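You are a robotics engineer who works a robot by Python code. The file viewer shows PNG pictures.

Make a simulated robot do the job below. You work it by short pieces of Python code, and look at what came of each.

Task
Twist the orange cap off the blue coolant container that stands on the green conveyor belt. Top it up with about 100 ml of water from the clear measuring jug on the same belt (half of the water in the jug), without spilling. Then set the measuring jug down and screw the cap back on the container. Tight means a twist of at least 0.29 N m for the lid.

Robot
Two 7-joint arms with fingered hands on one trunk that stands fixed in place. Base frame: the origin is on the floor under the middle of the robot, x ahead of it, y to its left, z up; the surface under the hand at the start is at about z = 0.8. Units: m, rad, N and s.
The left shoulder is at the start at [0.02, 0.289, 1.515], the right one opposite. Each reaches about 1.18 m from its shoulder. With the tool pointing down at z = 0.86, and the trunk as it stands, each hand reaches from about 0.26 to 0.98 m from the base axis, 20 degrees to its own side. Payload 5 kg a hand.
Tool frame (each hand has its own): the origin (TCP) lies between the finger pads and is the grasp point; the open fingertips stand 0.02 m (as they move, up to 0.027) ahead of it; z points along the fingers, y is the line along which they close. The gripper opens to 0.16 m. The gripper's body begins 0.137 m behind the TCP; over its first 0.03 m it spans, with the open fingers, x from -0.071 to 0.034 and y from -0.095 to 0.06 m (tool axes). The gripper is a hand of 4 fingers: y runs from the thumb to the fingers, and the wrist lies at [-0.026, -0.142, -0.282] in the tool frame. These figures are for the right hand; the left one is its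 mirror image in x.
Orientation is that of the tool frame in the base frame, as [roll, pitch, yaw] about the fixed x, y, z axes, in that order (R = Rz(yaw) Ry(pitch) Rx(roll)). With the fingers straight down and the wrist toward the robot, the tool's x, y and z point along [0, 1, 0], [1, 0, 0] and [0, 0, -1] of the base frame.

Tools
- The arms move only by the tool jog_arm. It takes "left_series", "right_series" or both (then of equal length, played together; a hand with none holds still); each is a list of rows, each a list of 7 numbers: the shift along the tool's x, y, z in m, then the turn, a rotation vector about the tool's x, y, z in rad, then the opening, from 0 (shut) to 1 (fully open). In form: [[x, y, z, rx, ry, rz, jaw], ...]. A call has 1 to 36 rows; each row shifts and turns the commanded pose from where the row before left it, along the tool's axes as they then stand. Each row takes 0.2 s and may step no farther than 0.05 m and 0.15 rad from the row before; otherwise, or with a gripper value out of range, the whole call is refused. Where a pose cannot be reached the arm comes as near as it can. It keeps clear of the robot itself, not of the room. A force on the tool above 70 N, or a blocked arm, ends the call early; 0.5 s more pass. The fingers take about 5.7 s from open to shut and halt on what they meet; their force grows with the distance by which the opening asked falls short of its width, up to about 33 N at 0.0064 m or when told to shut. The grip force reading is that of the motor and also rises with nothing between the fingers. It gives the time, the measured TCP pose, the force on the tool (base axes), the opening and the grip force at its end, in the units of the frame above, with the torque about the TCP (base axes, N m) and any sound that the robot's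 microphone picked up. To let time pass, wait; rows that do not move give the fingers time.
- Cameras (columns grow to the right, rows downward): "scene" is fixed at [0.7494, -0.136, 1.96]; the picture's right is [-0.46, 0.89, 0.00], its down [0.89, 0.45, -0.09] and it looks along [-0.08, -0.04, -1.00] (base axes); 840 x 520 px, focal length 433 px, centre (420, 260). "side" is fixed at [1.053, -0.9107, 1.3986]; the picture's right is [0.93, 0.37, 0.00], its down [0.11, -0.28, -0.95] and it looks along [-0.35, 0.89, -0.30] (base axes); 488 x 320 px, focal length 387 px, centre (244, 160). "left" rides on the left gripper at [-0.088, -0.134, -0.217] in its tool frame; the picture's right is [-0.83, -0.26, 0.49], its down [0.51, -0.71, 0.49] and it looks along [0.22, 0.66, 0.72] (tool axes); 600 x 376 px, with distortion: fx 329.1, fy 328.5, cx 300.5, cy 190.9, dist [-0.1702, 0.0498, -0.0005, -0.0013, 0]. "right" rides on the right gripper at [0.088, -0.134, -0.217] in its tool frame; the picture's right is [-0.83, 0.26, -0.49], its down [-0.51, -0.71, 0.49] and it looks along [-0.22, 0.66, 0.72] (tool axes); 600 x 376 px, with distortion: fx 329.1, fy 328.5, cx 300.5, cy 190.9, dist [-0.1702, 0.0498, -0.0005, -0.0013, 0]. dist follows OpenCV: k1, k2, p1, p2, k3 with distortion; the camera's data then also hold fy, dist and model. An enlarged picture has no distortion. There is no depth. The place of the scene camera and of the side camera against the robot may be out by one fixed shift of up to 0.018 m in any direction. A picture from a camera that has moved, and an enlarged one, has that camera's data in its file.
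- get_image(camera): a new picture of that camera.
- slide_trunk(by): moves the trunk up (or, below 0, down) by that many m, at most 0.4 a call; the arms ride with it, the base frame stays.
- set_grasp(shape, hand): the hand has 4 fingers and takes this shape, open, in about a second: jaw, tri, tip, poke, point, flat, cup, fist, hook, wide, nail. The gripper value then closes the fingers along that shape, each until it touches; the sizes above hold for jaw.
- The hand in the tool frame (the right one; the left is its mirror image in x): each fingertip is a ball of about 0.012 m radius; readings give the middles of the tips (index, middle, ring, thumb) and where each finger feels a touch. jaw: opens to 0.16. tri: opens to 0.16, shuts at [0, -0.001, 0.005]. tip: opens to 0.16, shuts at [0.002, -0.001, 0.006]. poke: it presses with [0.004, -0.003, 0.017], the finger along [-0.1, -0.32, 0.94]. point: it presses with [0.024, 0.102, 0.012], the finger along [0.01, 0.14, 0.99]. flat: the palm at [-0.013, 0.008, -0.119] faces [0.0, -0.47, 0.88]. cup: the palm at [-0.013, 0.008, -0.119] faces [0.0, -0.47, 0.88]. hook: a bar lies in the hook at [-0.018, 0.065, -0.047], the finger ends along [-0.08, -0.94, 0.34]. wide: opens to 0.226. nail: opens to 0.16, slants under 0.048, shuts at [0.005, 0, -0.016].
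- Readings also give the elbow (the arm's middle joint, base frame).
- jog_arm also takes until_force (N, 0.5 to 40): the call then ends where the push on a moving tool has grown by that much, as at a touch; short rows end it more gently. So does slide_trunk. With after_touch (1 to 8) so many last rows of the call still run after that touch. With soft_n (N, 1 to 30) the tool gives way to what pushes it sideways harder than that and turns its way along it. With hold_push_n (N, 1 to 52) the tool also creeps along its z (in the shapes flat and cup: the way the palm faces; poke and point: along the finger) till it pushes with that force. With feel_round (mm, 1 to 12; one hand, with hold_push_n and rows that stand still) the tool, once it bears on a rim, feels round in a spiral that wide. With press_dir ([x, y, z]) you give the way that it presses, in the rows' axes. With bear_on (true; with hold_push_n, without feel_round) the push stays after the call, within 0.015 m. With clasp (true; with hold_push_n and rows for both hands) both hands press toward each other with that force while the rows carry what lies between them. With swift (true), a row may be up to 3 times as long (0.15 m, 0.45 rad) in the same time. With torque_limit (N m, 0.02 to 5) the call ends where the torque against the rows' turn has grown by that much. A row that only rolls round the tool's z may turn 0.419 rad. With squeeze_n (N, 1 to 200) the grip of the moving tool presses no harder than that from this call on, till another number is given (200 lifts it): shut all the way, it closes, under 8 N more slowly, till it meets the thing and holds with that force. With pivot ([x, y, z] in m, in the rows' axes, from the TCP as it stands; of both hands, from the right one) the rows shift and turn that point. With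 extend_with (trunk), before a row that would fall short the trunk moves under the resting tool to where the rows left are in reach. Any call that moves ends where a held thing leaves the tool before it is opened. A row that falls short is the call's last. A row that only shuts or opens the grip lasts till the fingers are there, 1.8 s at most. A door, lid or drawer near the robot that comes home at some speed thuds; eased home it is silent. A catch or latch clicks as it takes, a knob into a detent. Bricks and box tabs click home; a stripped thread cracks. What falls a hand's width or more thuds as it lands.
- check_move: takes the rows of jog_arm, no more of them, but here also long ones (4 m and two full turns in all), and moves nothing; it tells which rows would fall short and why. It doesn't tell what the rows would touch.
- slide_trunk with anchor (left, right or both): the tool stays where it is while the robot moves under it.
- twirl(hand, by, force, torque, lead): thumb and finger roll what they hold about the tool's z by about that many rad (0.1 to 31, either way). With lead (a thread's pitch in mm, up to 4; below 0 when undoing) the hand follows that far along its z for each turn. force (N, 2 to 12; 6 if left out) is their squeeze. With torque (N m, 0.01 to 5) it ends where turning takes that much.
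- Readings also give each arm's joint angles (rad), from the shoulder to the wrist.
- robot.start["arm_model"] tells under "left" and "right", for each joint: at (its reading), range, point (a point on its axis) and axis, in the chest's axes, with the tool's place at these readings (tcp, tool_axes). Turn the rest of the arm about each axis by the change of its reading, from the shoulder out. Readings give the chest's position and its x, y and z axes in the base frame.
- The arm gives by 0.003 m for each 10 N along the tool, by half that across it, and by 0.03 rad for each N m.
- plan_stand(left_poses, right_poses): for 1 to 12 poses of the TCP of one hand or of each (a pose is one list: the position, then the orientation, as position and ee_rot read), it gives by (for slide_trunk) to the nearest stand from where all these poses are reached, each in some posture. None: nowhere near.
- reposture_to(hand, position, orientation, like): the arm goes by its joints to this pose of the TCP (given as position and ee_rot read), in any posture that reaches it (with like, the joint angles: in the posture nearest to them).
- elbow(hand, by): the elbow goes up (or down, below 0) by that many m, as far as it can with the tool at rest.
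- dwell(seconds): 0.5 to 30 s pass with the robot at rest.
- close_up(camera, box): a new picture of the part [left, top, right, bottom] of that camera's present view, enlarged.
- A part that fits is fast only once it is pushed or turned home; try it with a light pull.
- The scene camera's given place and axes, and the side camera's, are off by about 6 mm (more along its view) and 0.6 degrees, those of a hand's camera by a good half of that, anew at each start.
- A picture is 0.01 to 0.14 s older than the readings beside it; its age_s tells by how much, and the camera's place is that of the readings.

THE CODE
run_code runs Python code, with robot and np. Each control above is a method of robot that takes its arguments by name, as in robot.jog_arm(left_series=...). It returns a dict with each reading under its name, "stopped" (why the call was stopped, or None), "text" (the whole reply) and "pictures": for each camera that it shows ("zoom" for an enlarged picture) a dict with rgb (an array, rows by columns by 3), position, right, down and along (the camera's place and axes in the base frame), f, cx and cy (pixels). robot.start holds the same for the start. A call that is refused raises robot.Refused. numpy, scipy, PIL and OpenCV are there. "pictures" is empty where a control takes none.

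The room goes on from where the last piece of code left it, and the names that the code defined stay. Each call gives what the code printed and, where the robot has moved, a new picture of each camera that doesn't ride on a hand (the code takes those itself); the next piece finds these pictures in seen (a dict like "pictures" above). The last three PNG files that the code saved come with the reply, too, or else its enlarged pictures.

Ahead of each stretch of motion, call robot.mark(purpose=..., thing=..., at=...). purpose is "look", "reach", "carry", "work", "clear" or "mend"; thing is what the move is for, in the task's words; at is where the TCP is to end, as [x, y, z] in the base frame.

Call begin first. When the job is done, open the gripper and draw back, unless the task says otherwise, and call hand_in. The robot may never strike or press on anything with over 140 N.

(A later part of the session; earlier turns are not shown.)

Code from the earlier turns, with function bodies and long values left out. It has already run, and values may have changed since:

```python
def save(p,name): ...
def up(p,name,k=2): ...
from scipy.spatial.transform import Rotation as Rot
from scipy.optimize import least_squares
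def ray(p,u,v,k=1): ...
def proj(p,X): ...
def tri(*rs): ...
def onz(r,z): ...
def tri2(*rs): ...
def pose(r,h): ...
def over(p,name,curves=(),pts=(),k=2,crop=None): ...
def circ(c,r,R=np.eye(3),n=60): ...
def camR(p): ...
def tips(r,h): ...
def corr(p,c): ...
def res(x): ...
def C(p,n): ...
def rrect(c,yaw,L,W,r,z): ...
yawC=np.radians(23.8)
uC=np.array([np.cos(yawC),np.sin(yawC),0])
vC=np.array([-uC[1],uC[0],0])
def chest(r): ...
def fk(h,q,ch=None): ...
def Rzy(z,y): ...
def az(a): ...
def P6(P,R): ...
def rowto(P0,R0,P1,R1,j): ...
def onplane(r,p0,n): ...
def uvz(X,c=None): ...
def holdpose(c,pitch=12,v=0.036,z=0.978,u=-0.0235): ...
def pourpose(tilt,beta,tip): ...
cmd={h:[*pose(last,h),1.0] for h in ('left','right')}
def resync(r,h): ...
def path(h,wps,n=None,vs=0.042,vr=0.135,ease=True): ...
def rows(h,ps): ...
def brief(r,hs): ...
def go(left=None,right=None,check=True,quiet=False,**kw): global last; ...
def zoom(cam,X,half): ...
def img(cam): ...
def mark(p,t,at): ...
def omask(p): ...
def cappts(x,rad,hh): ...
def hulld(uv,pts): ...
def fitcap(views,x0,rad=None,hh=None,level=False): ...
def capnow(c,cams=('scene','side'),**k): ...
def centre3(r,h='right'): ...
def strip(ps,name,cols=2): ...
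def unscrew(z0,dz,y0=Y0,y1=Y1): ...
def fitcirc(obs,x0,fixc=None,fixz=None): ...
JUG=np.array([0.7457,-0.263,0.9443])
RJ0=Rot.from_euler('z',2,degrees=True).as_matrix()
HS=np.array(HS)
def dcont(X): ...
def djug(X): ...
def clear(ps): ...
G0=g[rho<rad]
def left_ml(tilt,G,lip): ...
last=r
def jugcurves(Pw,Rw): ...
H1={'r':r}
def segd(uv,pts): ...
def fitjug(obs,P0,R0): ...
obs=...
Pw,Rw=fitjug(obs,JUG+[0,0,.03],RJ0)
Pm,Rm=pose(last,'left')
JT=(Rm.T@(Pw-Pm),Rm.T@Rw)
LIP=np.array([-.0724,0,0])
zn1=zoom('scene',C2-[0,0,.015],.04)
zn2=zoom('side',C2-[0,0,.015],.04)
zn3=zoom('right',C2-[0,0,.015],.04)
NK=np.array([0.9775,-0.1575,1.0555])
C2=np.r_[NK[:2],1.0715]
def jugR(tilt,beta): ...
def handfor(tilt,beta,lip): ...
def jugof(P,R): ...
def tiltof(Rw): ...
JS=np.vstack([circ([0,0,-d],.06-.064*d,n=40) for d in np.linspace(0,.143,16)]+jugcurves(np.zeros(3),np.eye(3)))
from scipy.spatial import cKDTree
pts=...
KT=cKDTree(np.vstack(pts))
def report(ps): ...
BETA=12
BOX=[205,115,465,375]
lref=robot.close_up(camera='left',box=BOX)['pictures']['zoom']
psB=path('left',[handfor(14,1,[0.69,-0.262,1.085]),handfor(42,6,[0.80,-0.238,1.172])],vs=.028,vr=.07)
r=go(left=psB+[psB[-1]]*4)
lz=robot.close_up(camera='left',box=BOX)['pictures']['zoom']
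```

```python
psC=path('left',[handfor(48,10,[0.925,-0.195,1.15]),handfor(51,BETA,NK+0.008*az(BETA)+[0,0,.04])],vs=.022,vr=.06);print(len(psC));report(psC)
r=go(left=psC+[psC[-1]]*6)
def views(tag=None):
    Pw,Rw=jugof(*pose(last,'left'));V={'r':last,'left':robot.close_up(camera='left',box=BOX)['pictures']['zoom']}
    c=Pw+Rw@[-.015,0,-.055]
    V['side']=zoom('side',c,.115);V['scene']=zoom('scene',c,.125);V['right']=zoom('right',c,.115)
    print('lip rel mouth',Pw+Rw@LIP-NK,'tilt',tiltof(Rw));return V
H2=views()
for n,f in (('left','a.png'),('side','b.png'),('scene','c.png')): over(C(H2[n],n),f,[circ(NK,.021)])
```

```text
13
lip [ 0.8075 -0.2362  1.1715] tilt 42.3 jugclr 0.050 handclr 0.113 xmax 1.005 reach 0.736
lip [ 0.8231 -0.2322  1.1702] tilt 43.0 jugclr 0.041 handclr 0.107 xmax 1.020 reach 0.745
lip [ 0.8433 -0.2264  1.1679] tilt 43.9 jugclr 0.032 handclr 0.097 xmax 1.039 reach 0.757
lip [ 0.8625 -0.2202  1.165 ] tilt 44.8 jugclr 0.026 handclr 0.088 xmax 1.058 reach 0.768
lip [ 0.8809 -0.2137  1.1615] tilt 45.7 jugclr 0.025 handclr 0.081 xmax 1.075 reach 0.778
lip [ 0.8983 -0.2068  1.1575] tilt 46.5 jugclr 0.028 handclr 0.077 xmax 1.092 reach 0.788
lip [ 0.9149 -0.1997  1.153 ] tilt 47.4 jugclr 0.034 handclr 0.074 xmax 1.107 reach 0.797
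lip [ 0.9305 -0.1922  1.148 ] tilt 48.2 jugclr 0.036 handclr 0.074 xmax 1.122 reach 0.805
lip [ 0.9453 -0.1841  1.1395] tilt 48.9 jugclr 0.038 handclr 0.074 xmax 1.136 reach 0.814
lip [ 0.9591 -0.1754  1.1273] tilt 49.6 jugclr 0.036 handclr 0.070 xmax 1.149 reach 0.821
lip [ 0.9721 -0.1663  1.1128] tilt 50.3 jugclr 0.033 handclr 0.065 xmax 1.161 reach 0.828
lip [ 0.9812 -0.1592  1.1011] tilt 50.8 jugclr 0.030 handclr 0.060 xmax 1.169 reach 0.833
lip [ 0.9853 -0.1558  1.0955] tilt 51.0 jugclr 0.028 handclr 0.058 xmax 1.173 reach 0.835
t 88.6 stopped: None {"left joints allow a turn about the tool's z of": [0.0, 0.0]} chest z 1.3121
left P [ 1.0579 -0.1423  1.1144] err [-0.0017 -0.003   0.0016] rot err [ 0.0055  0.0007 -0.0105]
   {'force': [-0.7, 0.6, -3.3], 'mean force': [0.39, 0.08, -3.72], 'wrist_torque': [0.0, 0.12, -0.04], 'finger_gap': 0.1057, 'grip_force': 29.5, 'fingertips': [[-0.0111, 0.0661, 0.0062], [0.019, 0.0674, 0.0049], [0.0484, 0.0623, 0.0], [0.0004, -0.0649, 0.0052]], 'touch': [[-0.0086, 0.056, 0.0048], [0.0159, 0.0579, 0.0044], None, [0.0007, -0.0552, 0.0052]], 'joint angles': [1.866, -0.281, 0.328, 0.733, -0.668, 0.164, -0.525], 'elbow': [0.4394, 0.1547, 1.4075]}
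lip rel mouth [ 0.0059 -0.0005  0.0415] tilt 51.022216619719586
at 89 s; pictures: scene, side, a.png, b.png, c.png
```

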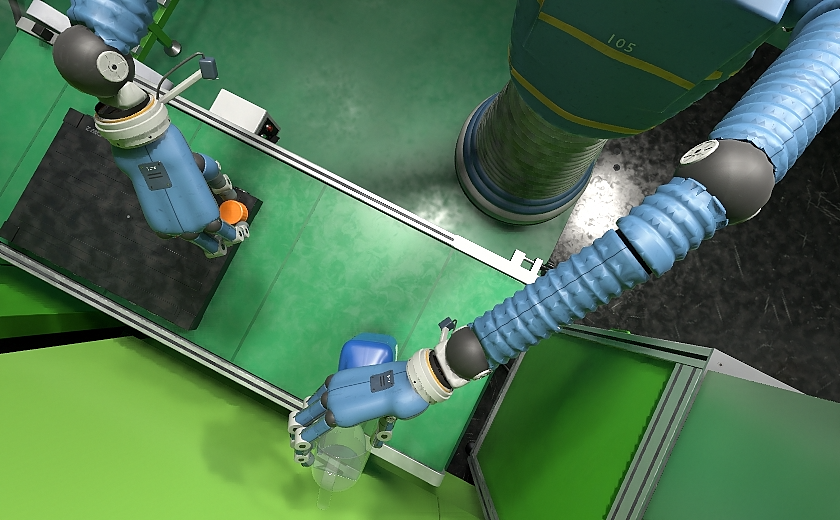

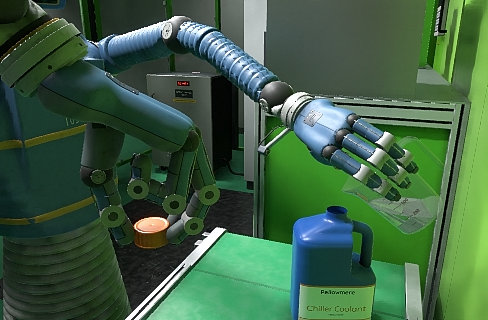

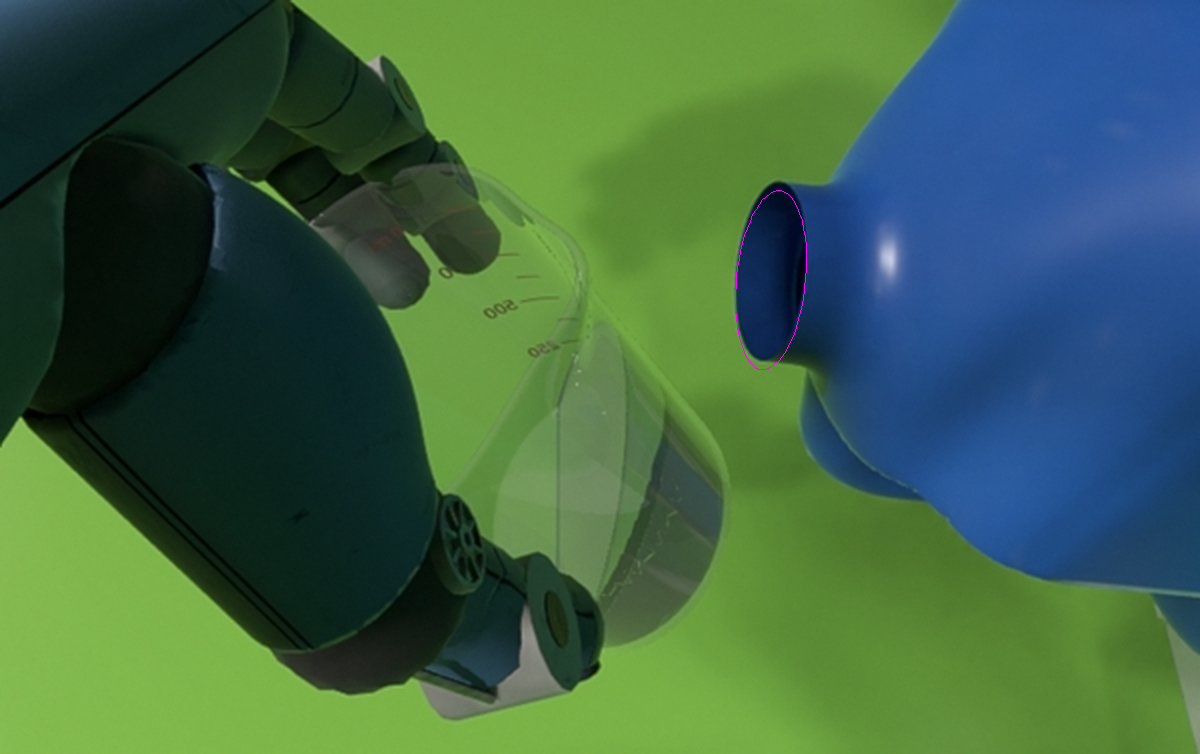

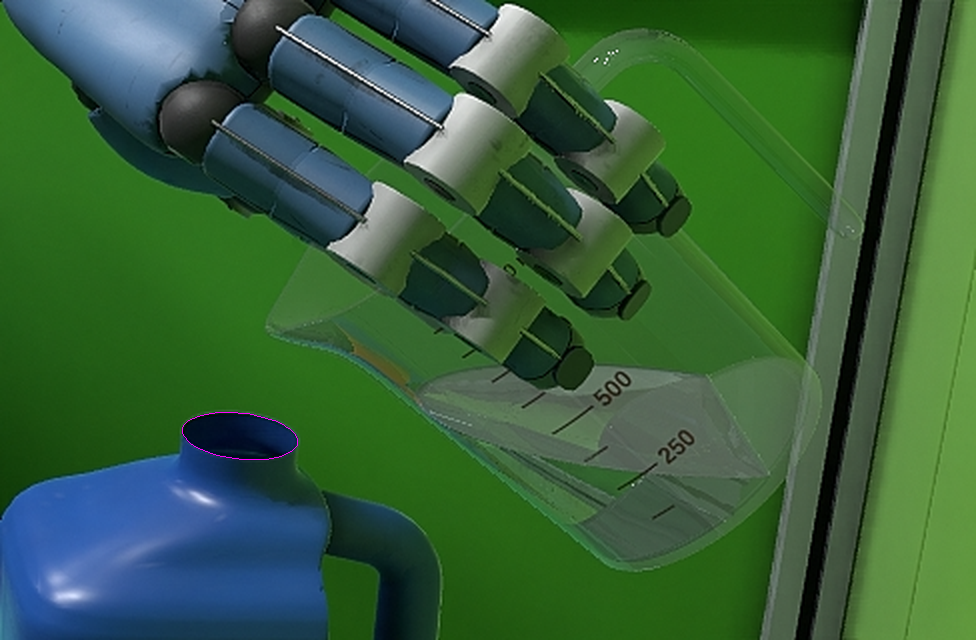

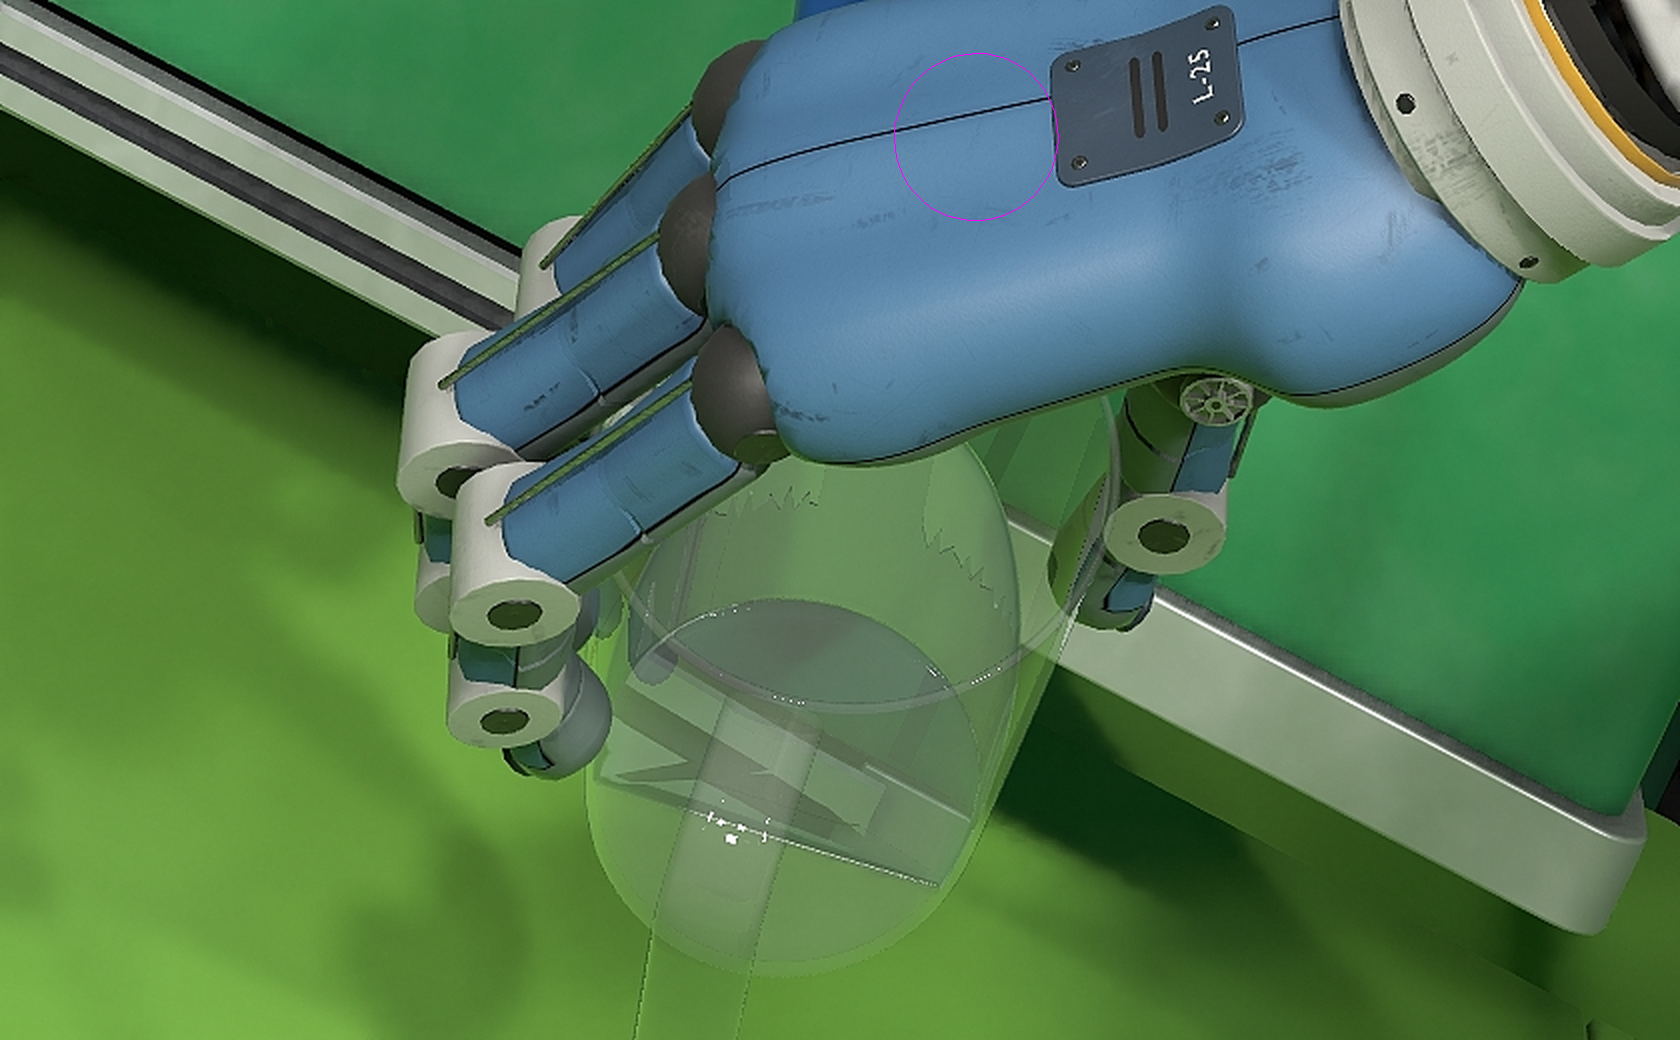

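```python
obs=[('left',H2['left'],0,[(440,166),(490,178),(530,208),(570,240),(585,275),(572,313),(520,385),(470,460),(380,184)]),
('left',H2['left'],1,[(730,505),(715,570),(675,620),(620,649)]),
('side',H2['side'],0,[(268,325),(290,283),(308,252),(330,317),(375,295),(370,172),(470,215)]),
('side',H2['side'],1,[(822,400),(800,465),(760,512),(700,552),(640,571)]),
('side',H2['side'],2,[(730,108),(790,172),(848,231)]),
('scene',H2['scene'],0,[(620,578),(700,661),(790,700),(870,707),(972,682),(1060,605),(1105,520),(1115,450)]),
('scene',H2['scene'],1,[(780,977),(660,935),(595,840),(900,942)]),
('scene',H2['scene'],2,[(765,722),(735,820),(700,935),(688,1030)])]
Pw,Rw=fitjug(obs,*jugof(*pose(last,'left')))
print('tilt',tiltof(Rw),'lip',Pw+Rw@LIP-NK,'euler',Rot.from_matrix(Rw).as_euler('ZYZ',degrees=True), 'side roll',np.degrees(np.arcsin(Rw[2,1])))
def vol_level(Pw,Rw,z): return ((Pw[2]+G0@Rw[2])<z).sum()/1000
def chordvol(V,n,uvs,Pw,Rw):
    o=[]
    for uv in uvs:
        X=onplane(ray(C(V[n],n),*uv,2),Pw-0.139*Rw[:,2],Rw[:,2]);o.append(((Rw.T@(X-Pw))[:2].round(4),round(X[2],4),vol_level(Pw,Rw,X[2])))
    print(n,o)
chordvol(H2,'scene',[(602,780),(938,885)],Pw,Rw);chordvol(H2,'side',[(710,377),(770,474)],Pw,Rw)
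def watercurve(Pw,Rw,ml):
    z=np.sort(Pw[2]+G0@Rw[2])[int(ml*1000)];o=[]
    for a in np.linspace(-np.pi,np.pi,240):
        e=np.array([-np.cos(a),np.sin(a),0]);A=Pw+Rw@(.0485*e+[0,0,-.139]);B=Pw+Rw@(.058*e);t=(z-A[2])/(B[2]-A[2])
        if 0<=t<=1: o.append(A+t*(B-A))
    return np.array(o+o[:1])
for n,f in (('left','a.png'),('side','b.png'),('right','c.png')): over(C(H2[n],n),f,jugcurves(Pw,Rw)+[watercurve(Pw,Rw,200)])
```

```text
jug fit [ 0.0016  0.002  -0.0009 -0.0342  0.0297 -0.0011] rms mm 0.87
tilt 48.98121689366791 lip [ 0.0058 -0.0004  0.0423] euler [-169.751    48.9812 -178.3176] side roll -1.2692504919643108
scene [(array([ 0.0175, -0.0423]), np.float64(1.0753), np.float64(207.244)), (array([0.0203, 0.0447]), np.float64(1.0755), np.float64(208.662))]
side [(array([0.0213, 0.0397]), np.float64(1.0764), np.float64(217.066)), (array([ 0.0187, -0.0449]), np.float64(1.0763), np.float64(216.148))]
at 89 s; pictures: a.png, b.png, c.png
```

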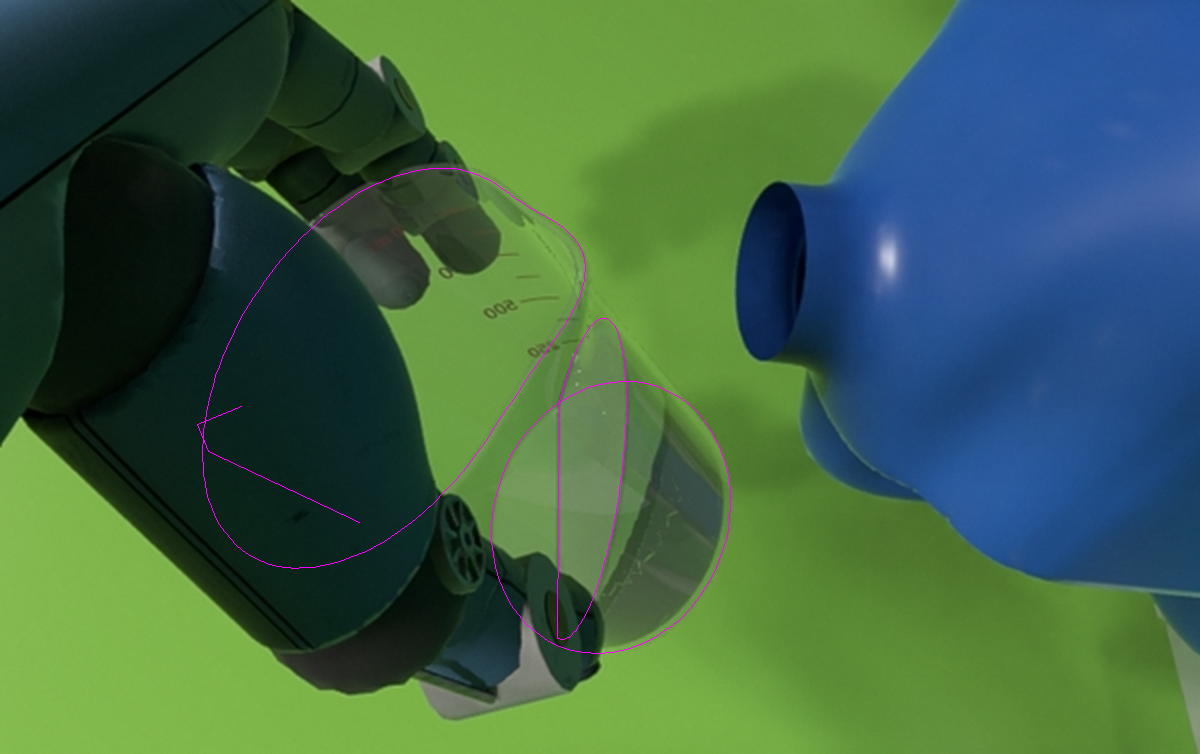

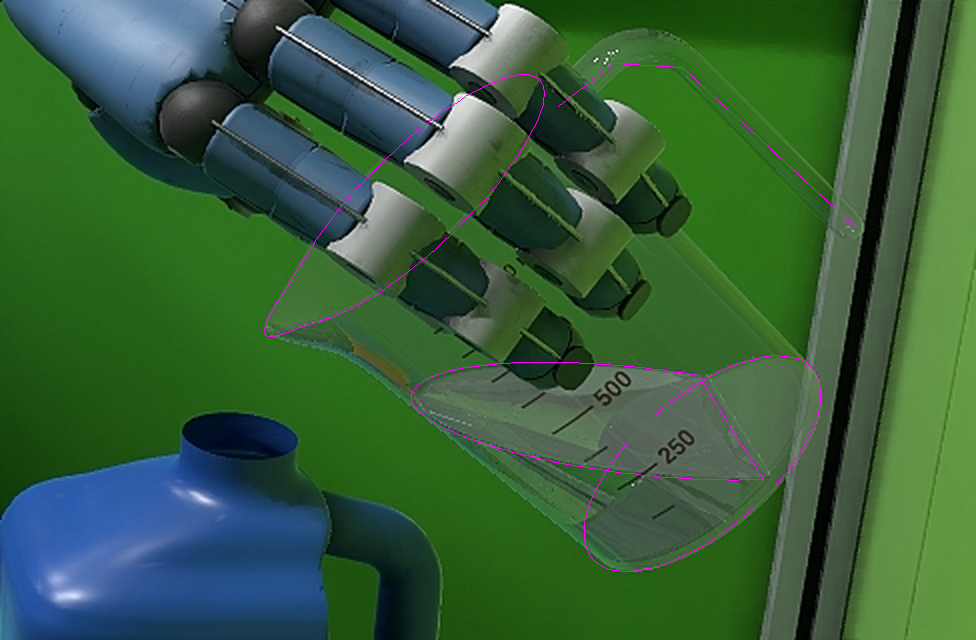

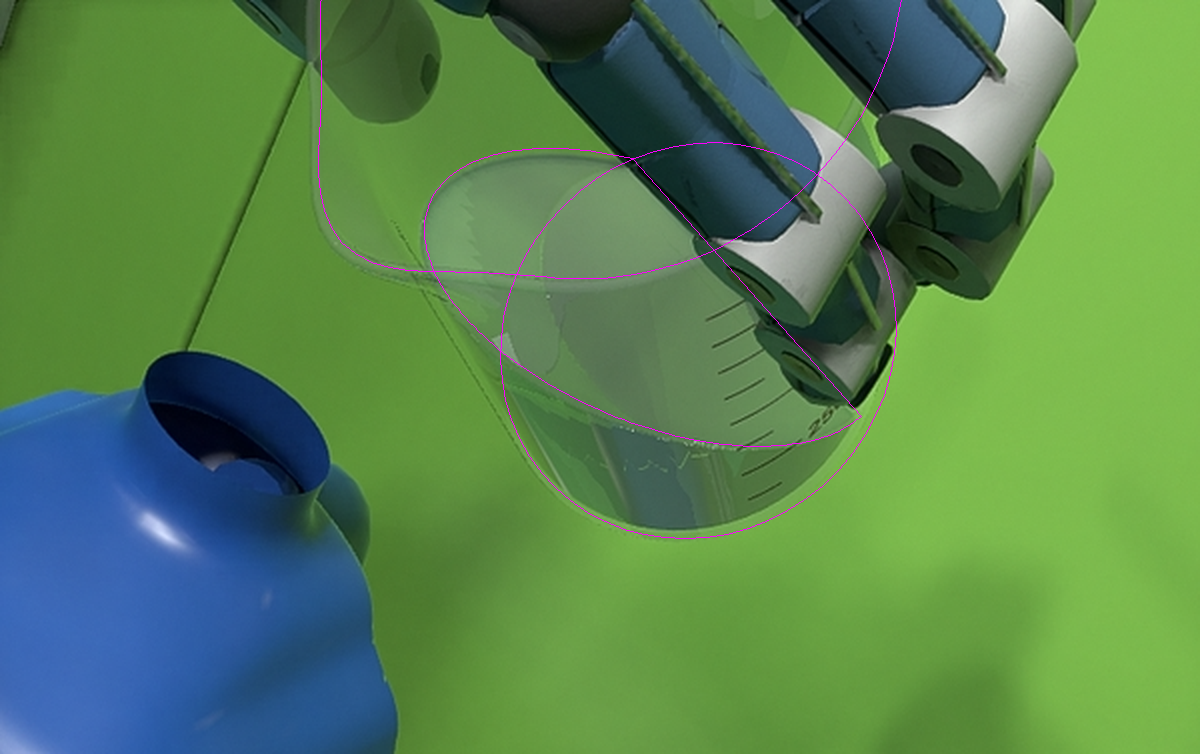

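```python
Pm,Rm=pose(last,'left');JT=(Rm.T@(Pw-Pm),Rm.T@Rw)
AIM=NK+0.006*az(BETA)+[0.001,0.002,.012]
mark('work','water from the clear measuring jug',handfor(68,BETA,AIM)[0])
ps=path('left',[handfor(58.5,BETA,AIM)],vs=.005,vr=.022);print(len(ps));report(ps[::3]+ps[-1:])
r=go(left=ps+[ps[-1]]*3)
r=robot.dwell(seconds=4);last=r;F0=r['left_mean force'];print(F0)
H3=views();Pw,Rw=jugof(*pose(last,'left'))
for n,f in (('left','a.png'),('side','b.png'),('right','c.png')): over(C(H3[n],n),f,jugcurves(Pw,Rw)[1:]+[watercurve(Pw,Rw,200)],[Pw+Rw@LIP,np.r_[(Pw+Rw@LIP)[:2],NK[2]]])
```

```text
10
lip [ 0.9852 -0.1557  1.095 ] tilt 49.4 jugclr 0.025 handclr 0.058 xmax 1.174 reach 0.835
lip [ 0.9847 -0.1553  1.0853] tilt 52.6 jugclr 0.022 handclr 0.054 xmax 1.171 reach 0.829
lip [ 0.9844 -0.1547  1.0748] tilt 56.1 jugclr 0.018 handclr 0.050 xmax 1.170 reach 0.824
lip [ 0.9844 -0.1543  1.0675] tilt 58.5 jugclr 0.015 handclr 0.048 xmax 1.169 reach 0.821
lip [ 0.9844 -0.1543  1.0675] tilt 58.5 jugclr 0.015 handclr 0.048 xmax 1.169 reach 0.821
t 91.3 stopped: None {"left joints allow a turn about the tool's z of": [0.175, -1.047]} chest z 1.3122
left P [ 1.0546 -0.1402  1.1002] err [-0.0005 -0.0012  0.0037] rot err [ 0.0052  0.0026 -0.    ]
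   {'force': [2.3, -0.5, 0.5], 'mean force': [2.51, -0.39, 0.07], 'wrist_torque': [-0.08, 0.26, 0.06], 'finger_gap': 0.1079, 'grip_force': 30.0, 'fingertips': [[-0.0109, 0.0655, 0.0073], [0.0189, 0.0672, 0.0057], [0.0484, 0.0623, 0.0], [0.0002, -0.0646, 0.0045]], 'touch': [[-0.0096, 0.0565, 0.0057], [0.0159, 0.0588, 0.0042], None, [0.0012, -0.0543, 0.0064]], 'joint angles': [1.862, -0.349, 0.192, 0.826, -0.248, 0.38, -0.918], 'elbow': [0.4273, 0.1318, 1.4014]}
[3.01, -0.27, 0.46]
lip rel mouth [0.0059 0.0029 0.0154] tilt 58.4152131824673
at 95 s; pictures: scene, side, a.png, b.png, c.png
```

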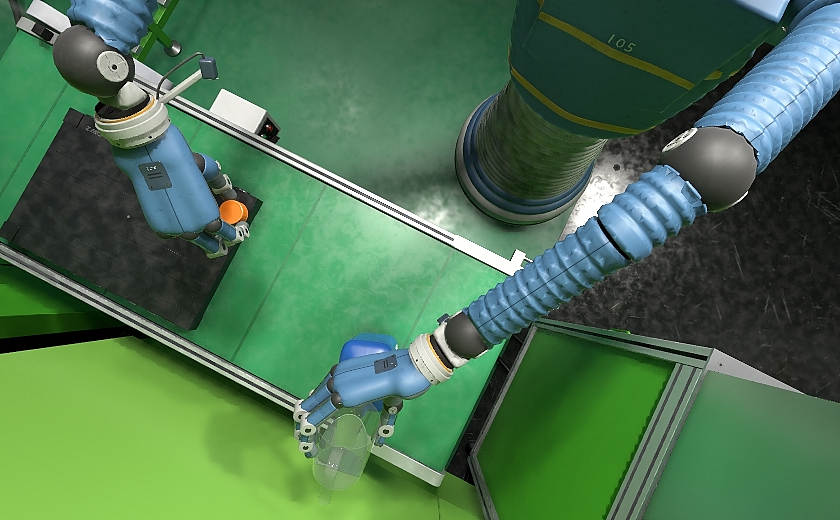

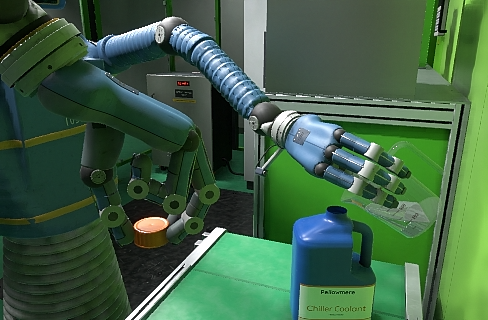

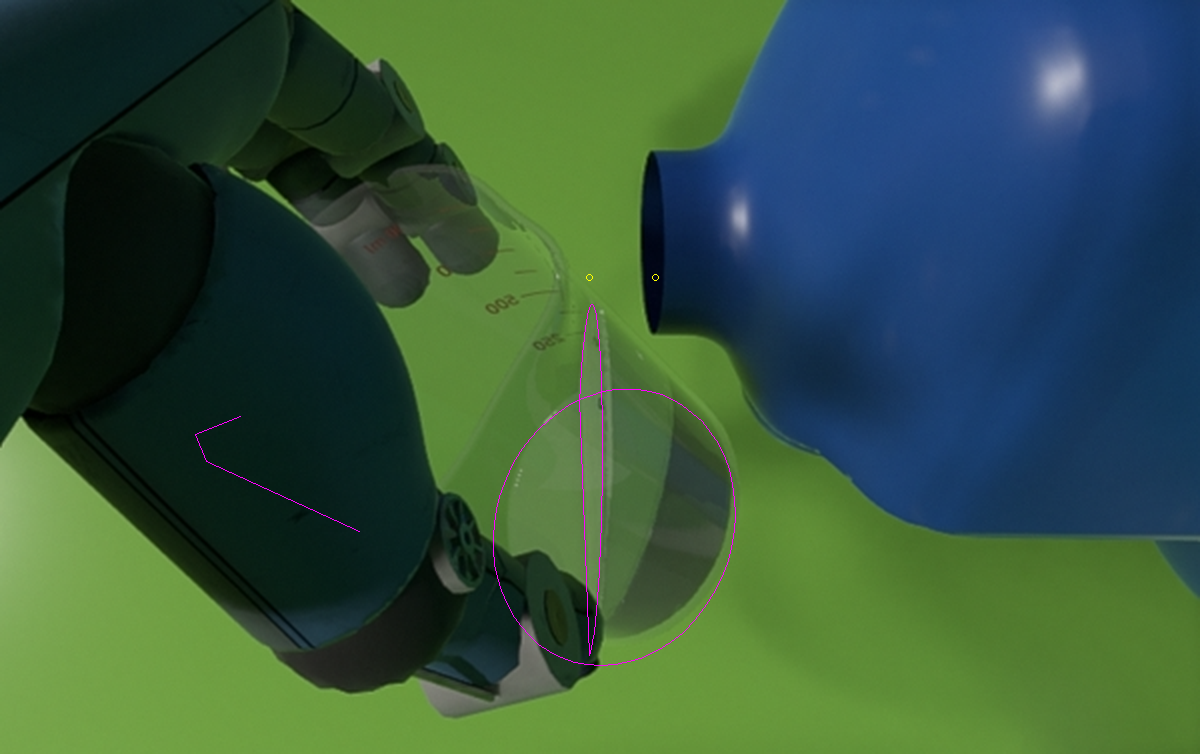

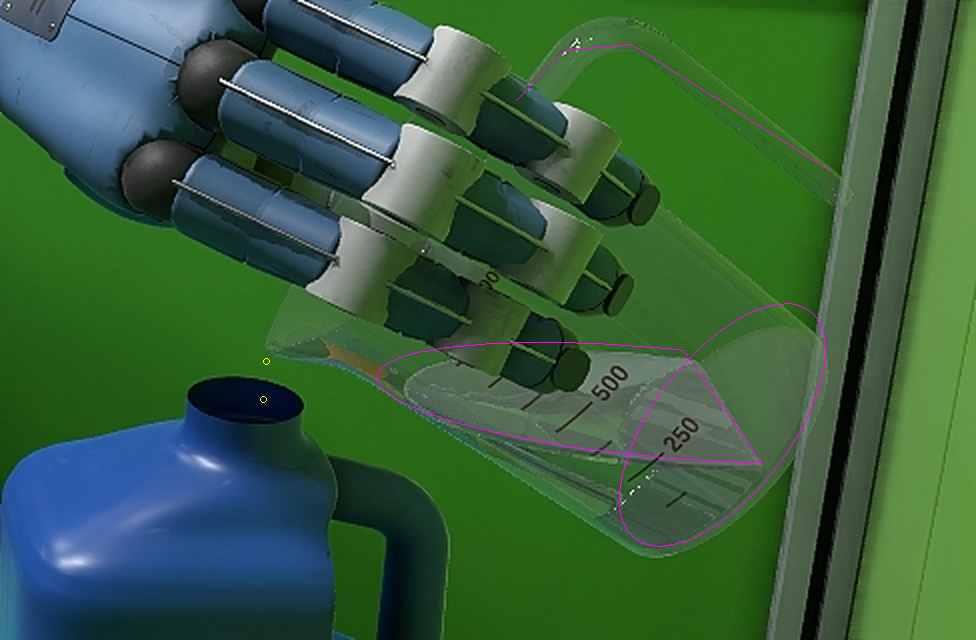

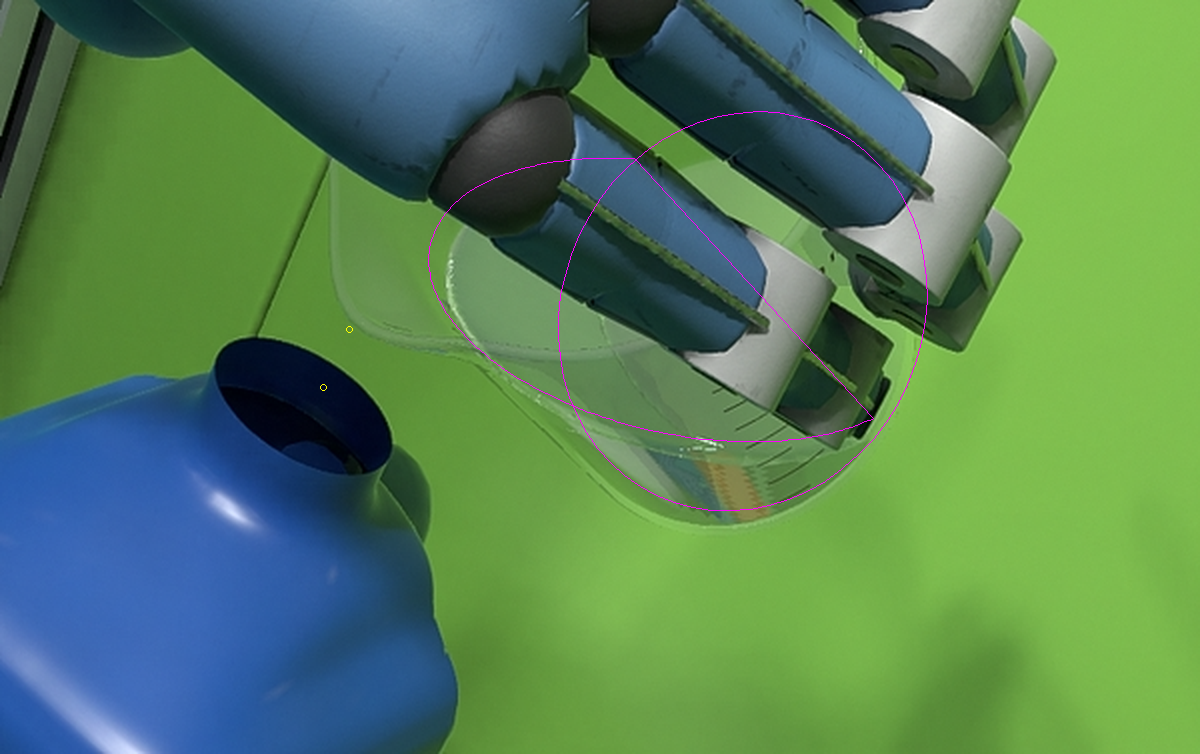

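```python
P,R,_=cmd['left']
mark('mend','clear measuring jug',P+[0,0,.012])
r=go(left=[(P+[0,0,z],R,0.0) for z in (.002,.005,.008,.011,.012)]+[(P+[0,0,.012],R,0.0)]*8)
H4=views();Pw,Rw=jugof(*pose(last,'left'))
for n,f in (('left','a.png'),('side','b.png'),('scene','c.png')): over(C(H4[n],n),f,[circ(NK,.021)])
```

```text
t 98.2 stopped: None {"left joints allow a turn about the tool's z of": [0.524, -1.047]} chest z 1.3118
left P [ 1.0541 -0.1411  1.1092] err [-0.001  -0.0021  0.0007] rot err [ 0.0007 -0.0032 -0.0069]
   {'force': [0.2, 0.9, -3.1], 'mean force': [-0.03, -0.07, -3.45], 'wrist_torque': [-0.02, 0.15, 0.0], 'finger_gap': 0.1079, 'grip_force': 30.0, 'fingertips': [[-0.0109, 0.066, 0.0069], [0.0189, 0.0672, 0.0057], [0.0484, 0.0623, 0.0], [-0.0007, -0.0645, 0.0045]], 'touch': [[-0.0095, 0.0569, 0.006], [0.0161, 0.0577, 0.0047], None, [0.0013, -0.0546, 0.0064]], 'joint angles': [1.868, -0.291, 0.323, 0.846, -0.248, 0.372, -1.059], 'elbow': [0.4366, 0.1498, 1.4039]}
lip rel mouth [0.0059 0.0016 0.0245] tilt 58.688865874532866
at 99 s; pictures: scene, side, a.png, b.png, c.png
```

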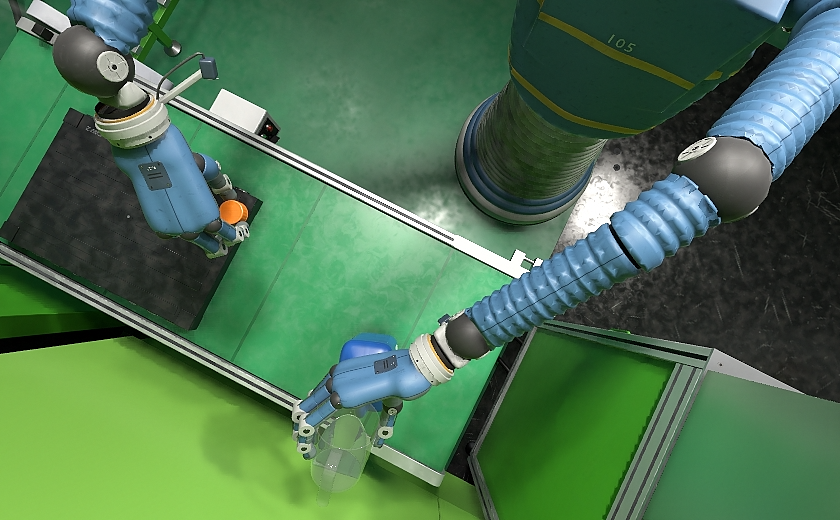

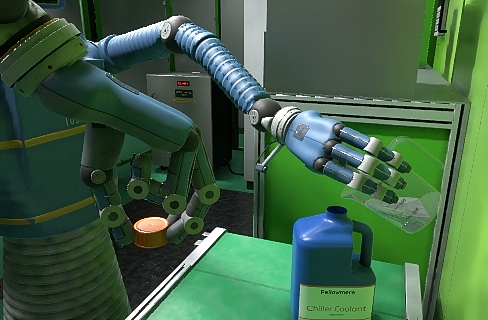

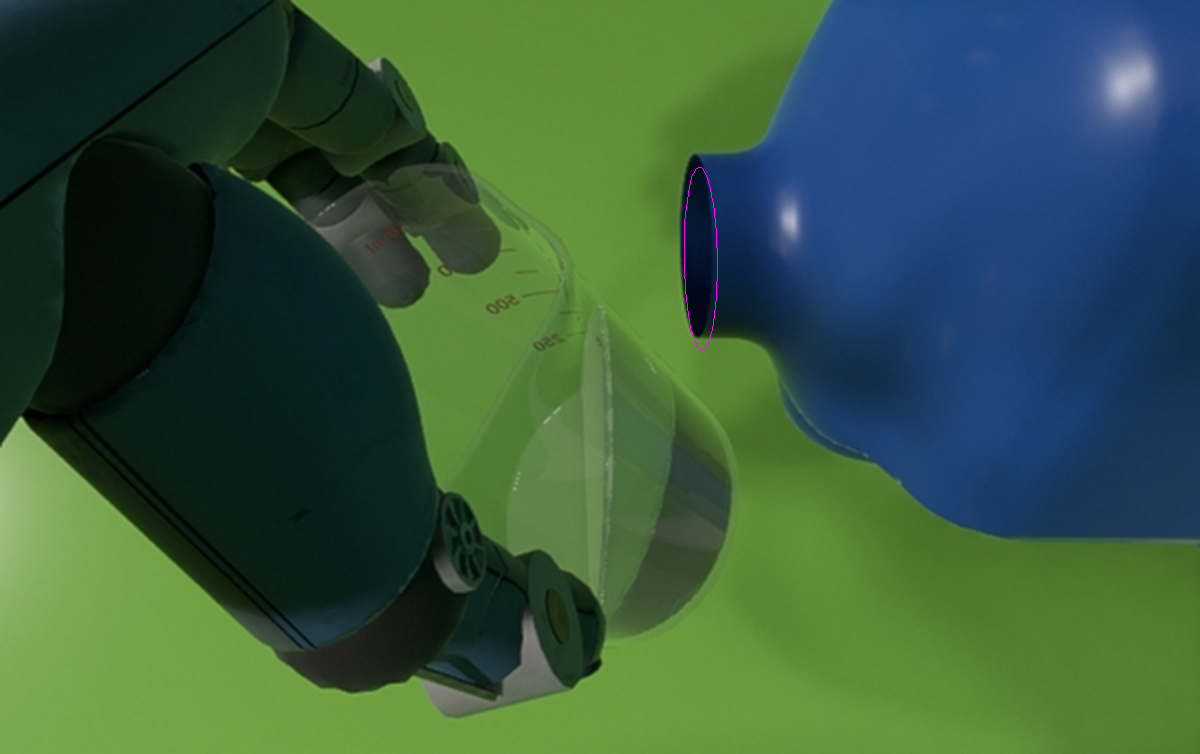

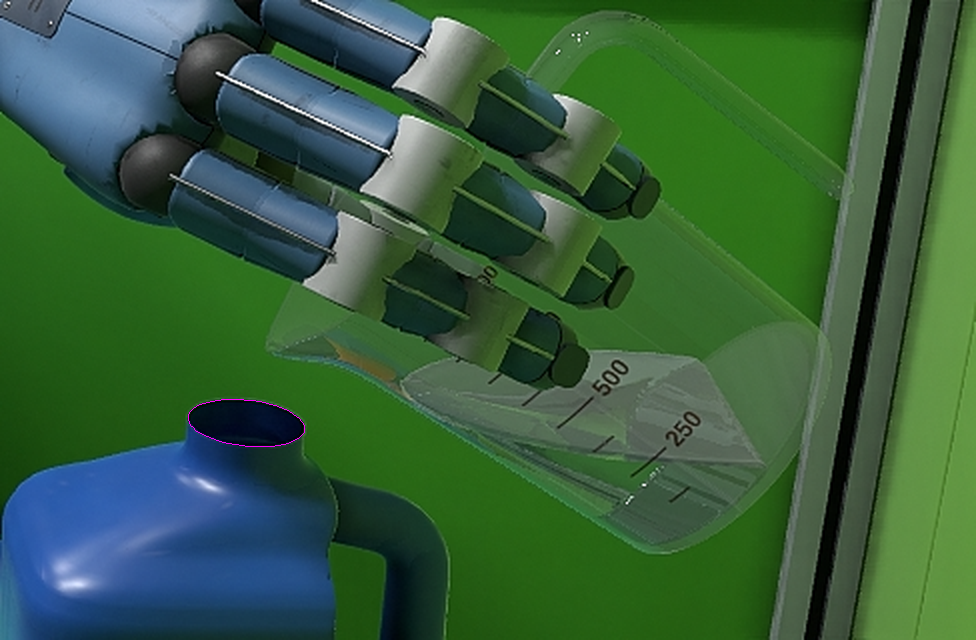

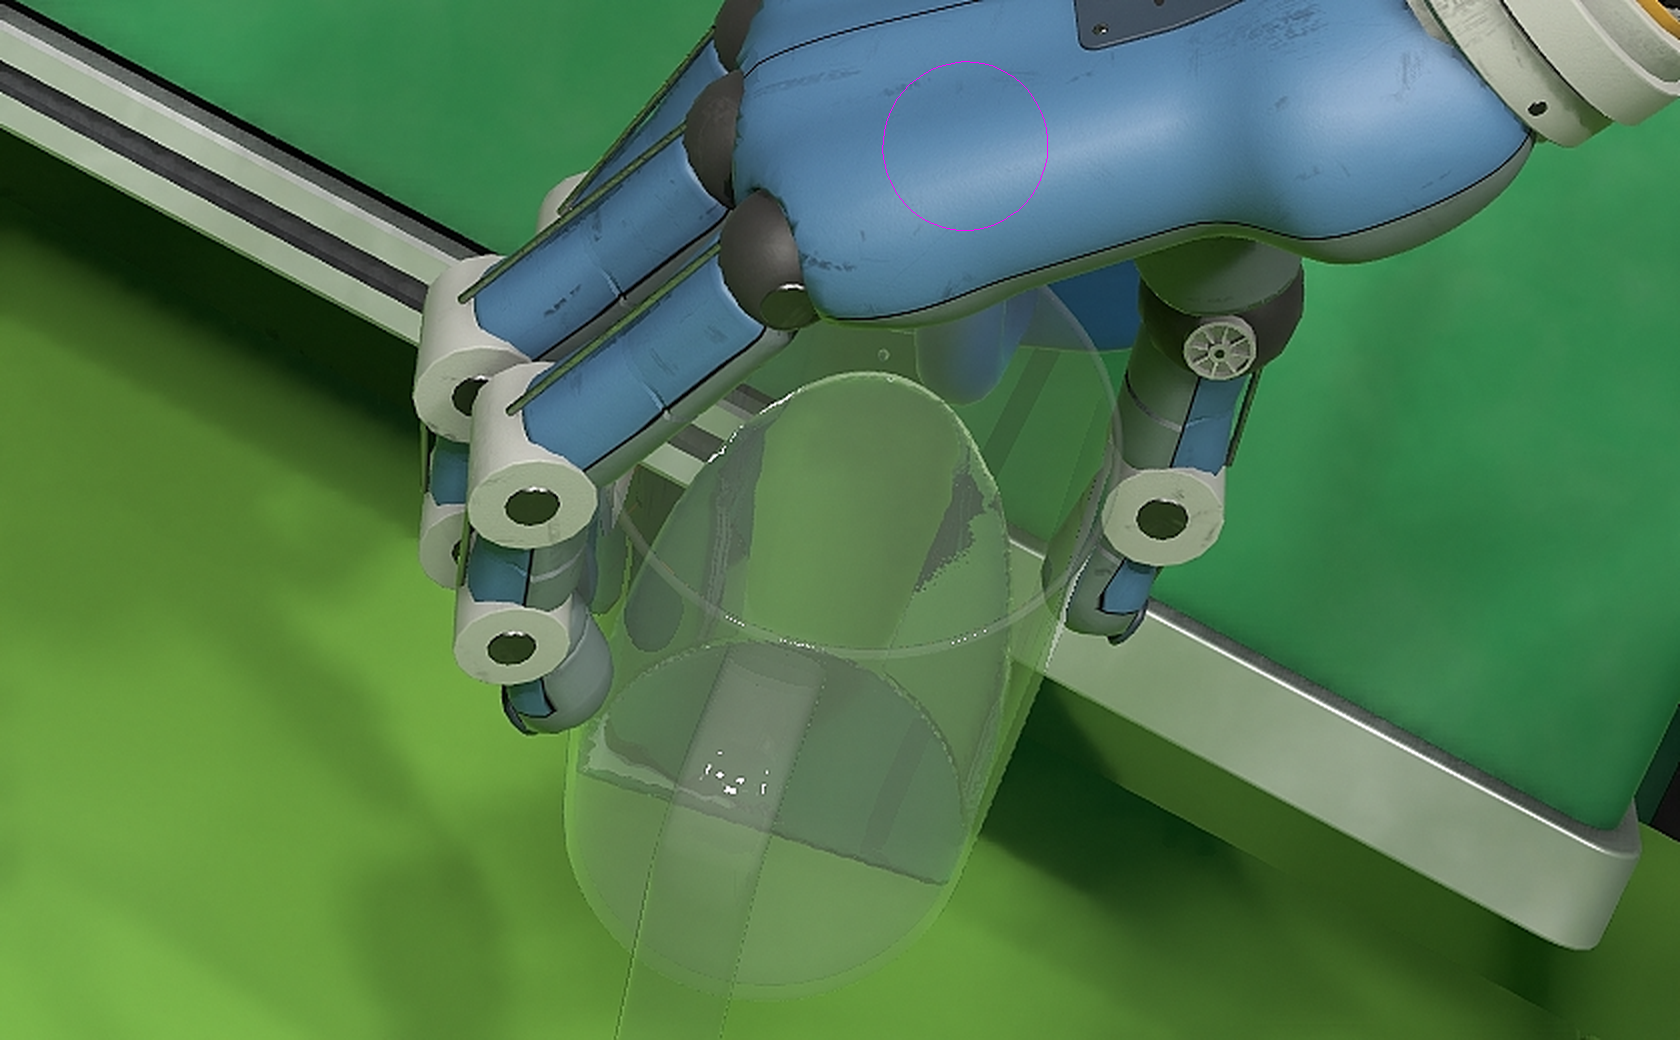

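```python
obs=[('left',H4['left'],0,[(440,165),(480,176),(520,207),(555,237),(567,272),(553,313),(510,380),(455,475),(380,180)]),
('left',H4['left'],1,[(739,490),(722,565),(680,617),(620,645)]),
('side',H4['side'],0,[(270,345),(290,290),(330,328),(355,310)]),
('side',H4['side'],1,[(831,365),(810,440),(770,490),(715,535),(660,554)]),
('side',H4['side'],2,[(720,88),(780,140),(838,188)]),
('scene',H4['scene'],0,[(628,520),(700,603),(790,644),(870,655),(972,636),(1050,578),(1100,495),(1116,420),(1085,335)]),
('scene',H4['scene'],1,[(770,999),(640,960),(572,860),(900,958)]),
('scene',H4['scene'],2,[(770,680),(725,810),(690,930),(668,1030)])]
Pw,Rw=fitjug(obs,*jugof(*pose(last,'left')))
def tell(Pw,Rw): print('tilt',tiltof(Rw),'lip',Pw+Rw@LIP-NK,'euler',Rot.from_matrix(Rw).as_euler('ZYZ',degrees=True), 'side roll',np.degrees(np.arcsin(Rw[2,1])))
tell(Pw,Rw)
chordvol(H4,'scene',[(582,772),(945,884)],Pw,Rw);chordvol(H4,'side',[(698,359),(764,464)],Pw,Rw)
Pm,Rm=pose(last,'left');JT=(Rm.T@(Pw-Pm),Rm.T@Rw)
L=Pw+Rw@LIP
for n,f in (('left','a.png'),('side','b.png'),('right','c.png')): over(C(H4[n],n),f,jugcurves(Pw,Rw)+[watercurve(Pw,Rw,200),circ(NK,.021)],[L,np.r_[L[:2],NK[2]]])
```

```text
jug fit [ 0.0017 -0.001   0.0033 -0.0322  0.047  -0.0125] rms mm 1.09
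tilt 55.696855332357956 lip [ 0.0046 -0.0009  0.0298] euler [-169.9583   55.6969 -178.4437] side roll -1.2855494485453223
scene [(array([ 0.0094, -0.044 ]), np.float64(1.0754), np.float64(201.066)), (array([0.0114, 0.0491]), np.float64(1.075), np.float64(197.246))]
side [(array([0.0106, 0.0489]), np.float64(1.0744), np.float64(191.354)), (array([ 0.0092, -0.0449]), np.float64(1.0754), np.float64(200.381))]
at 99 s; pictures: a.png, b.png, c.png
```

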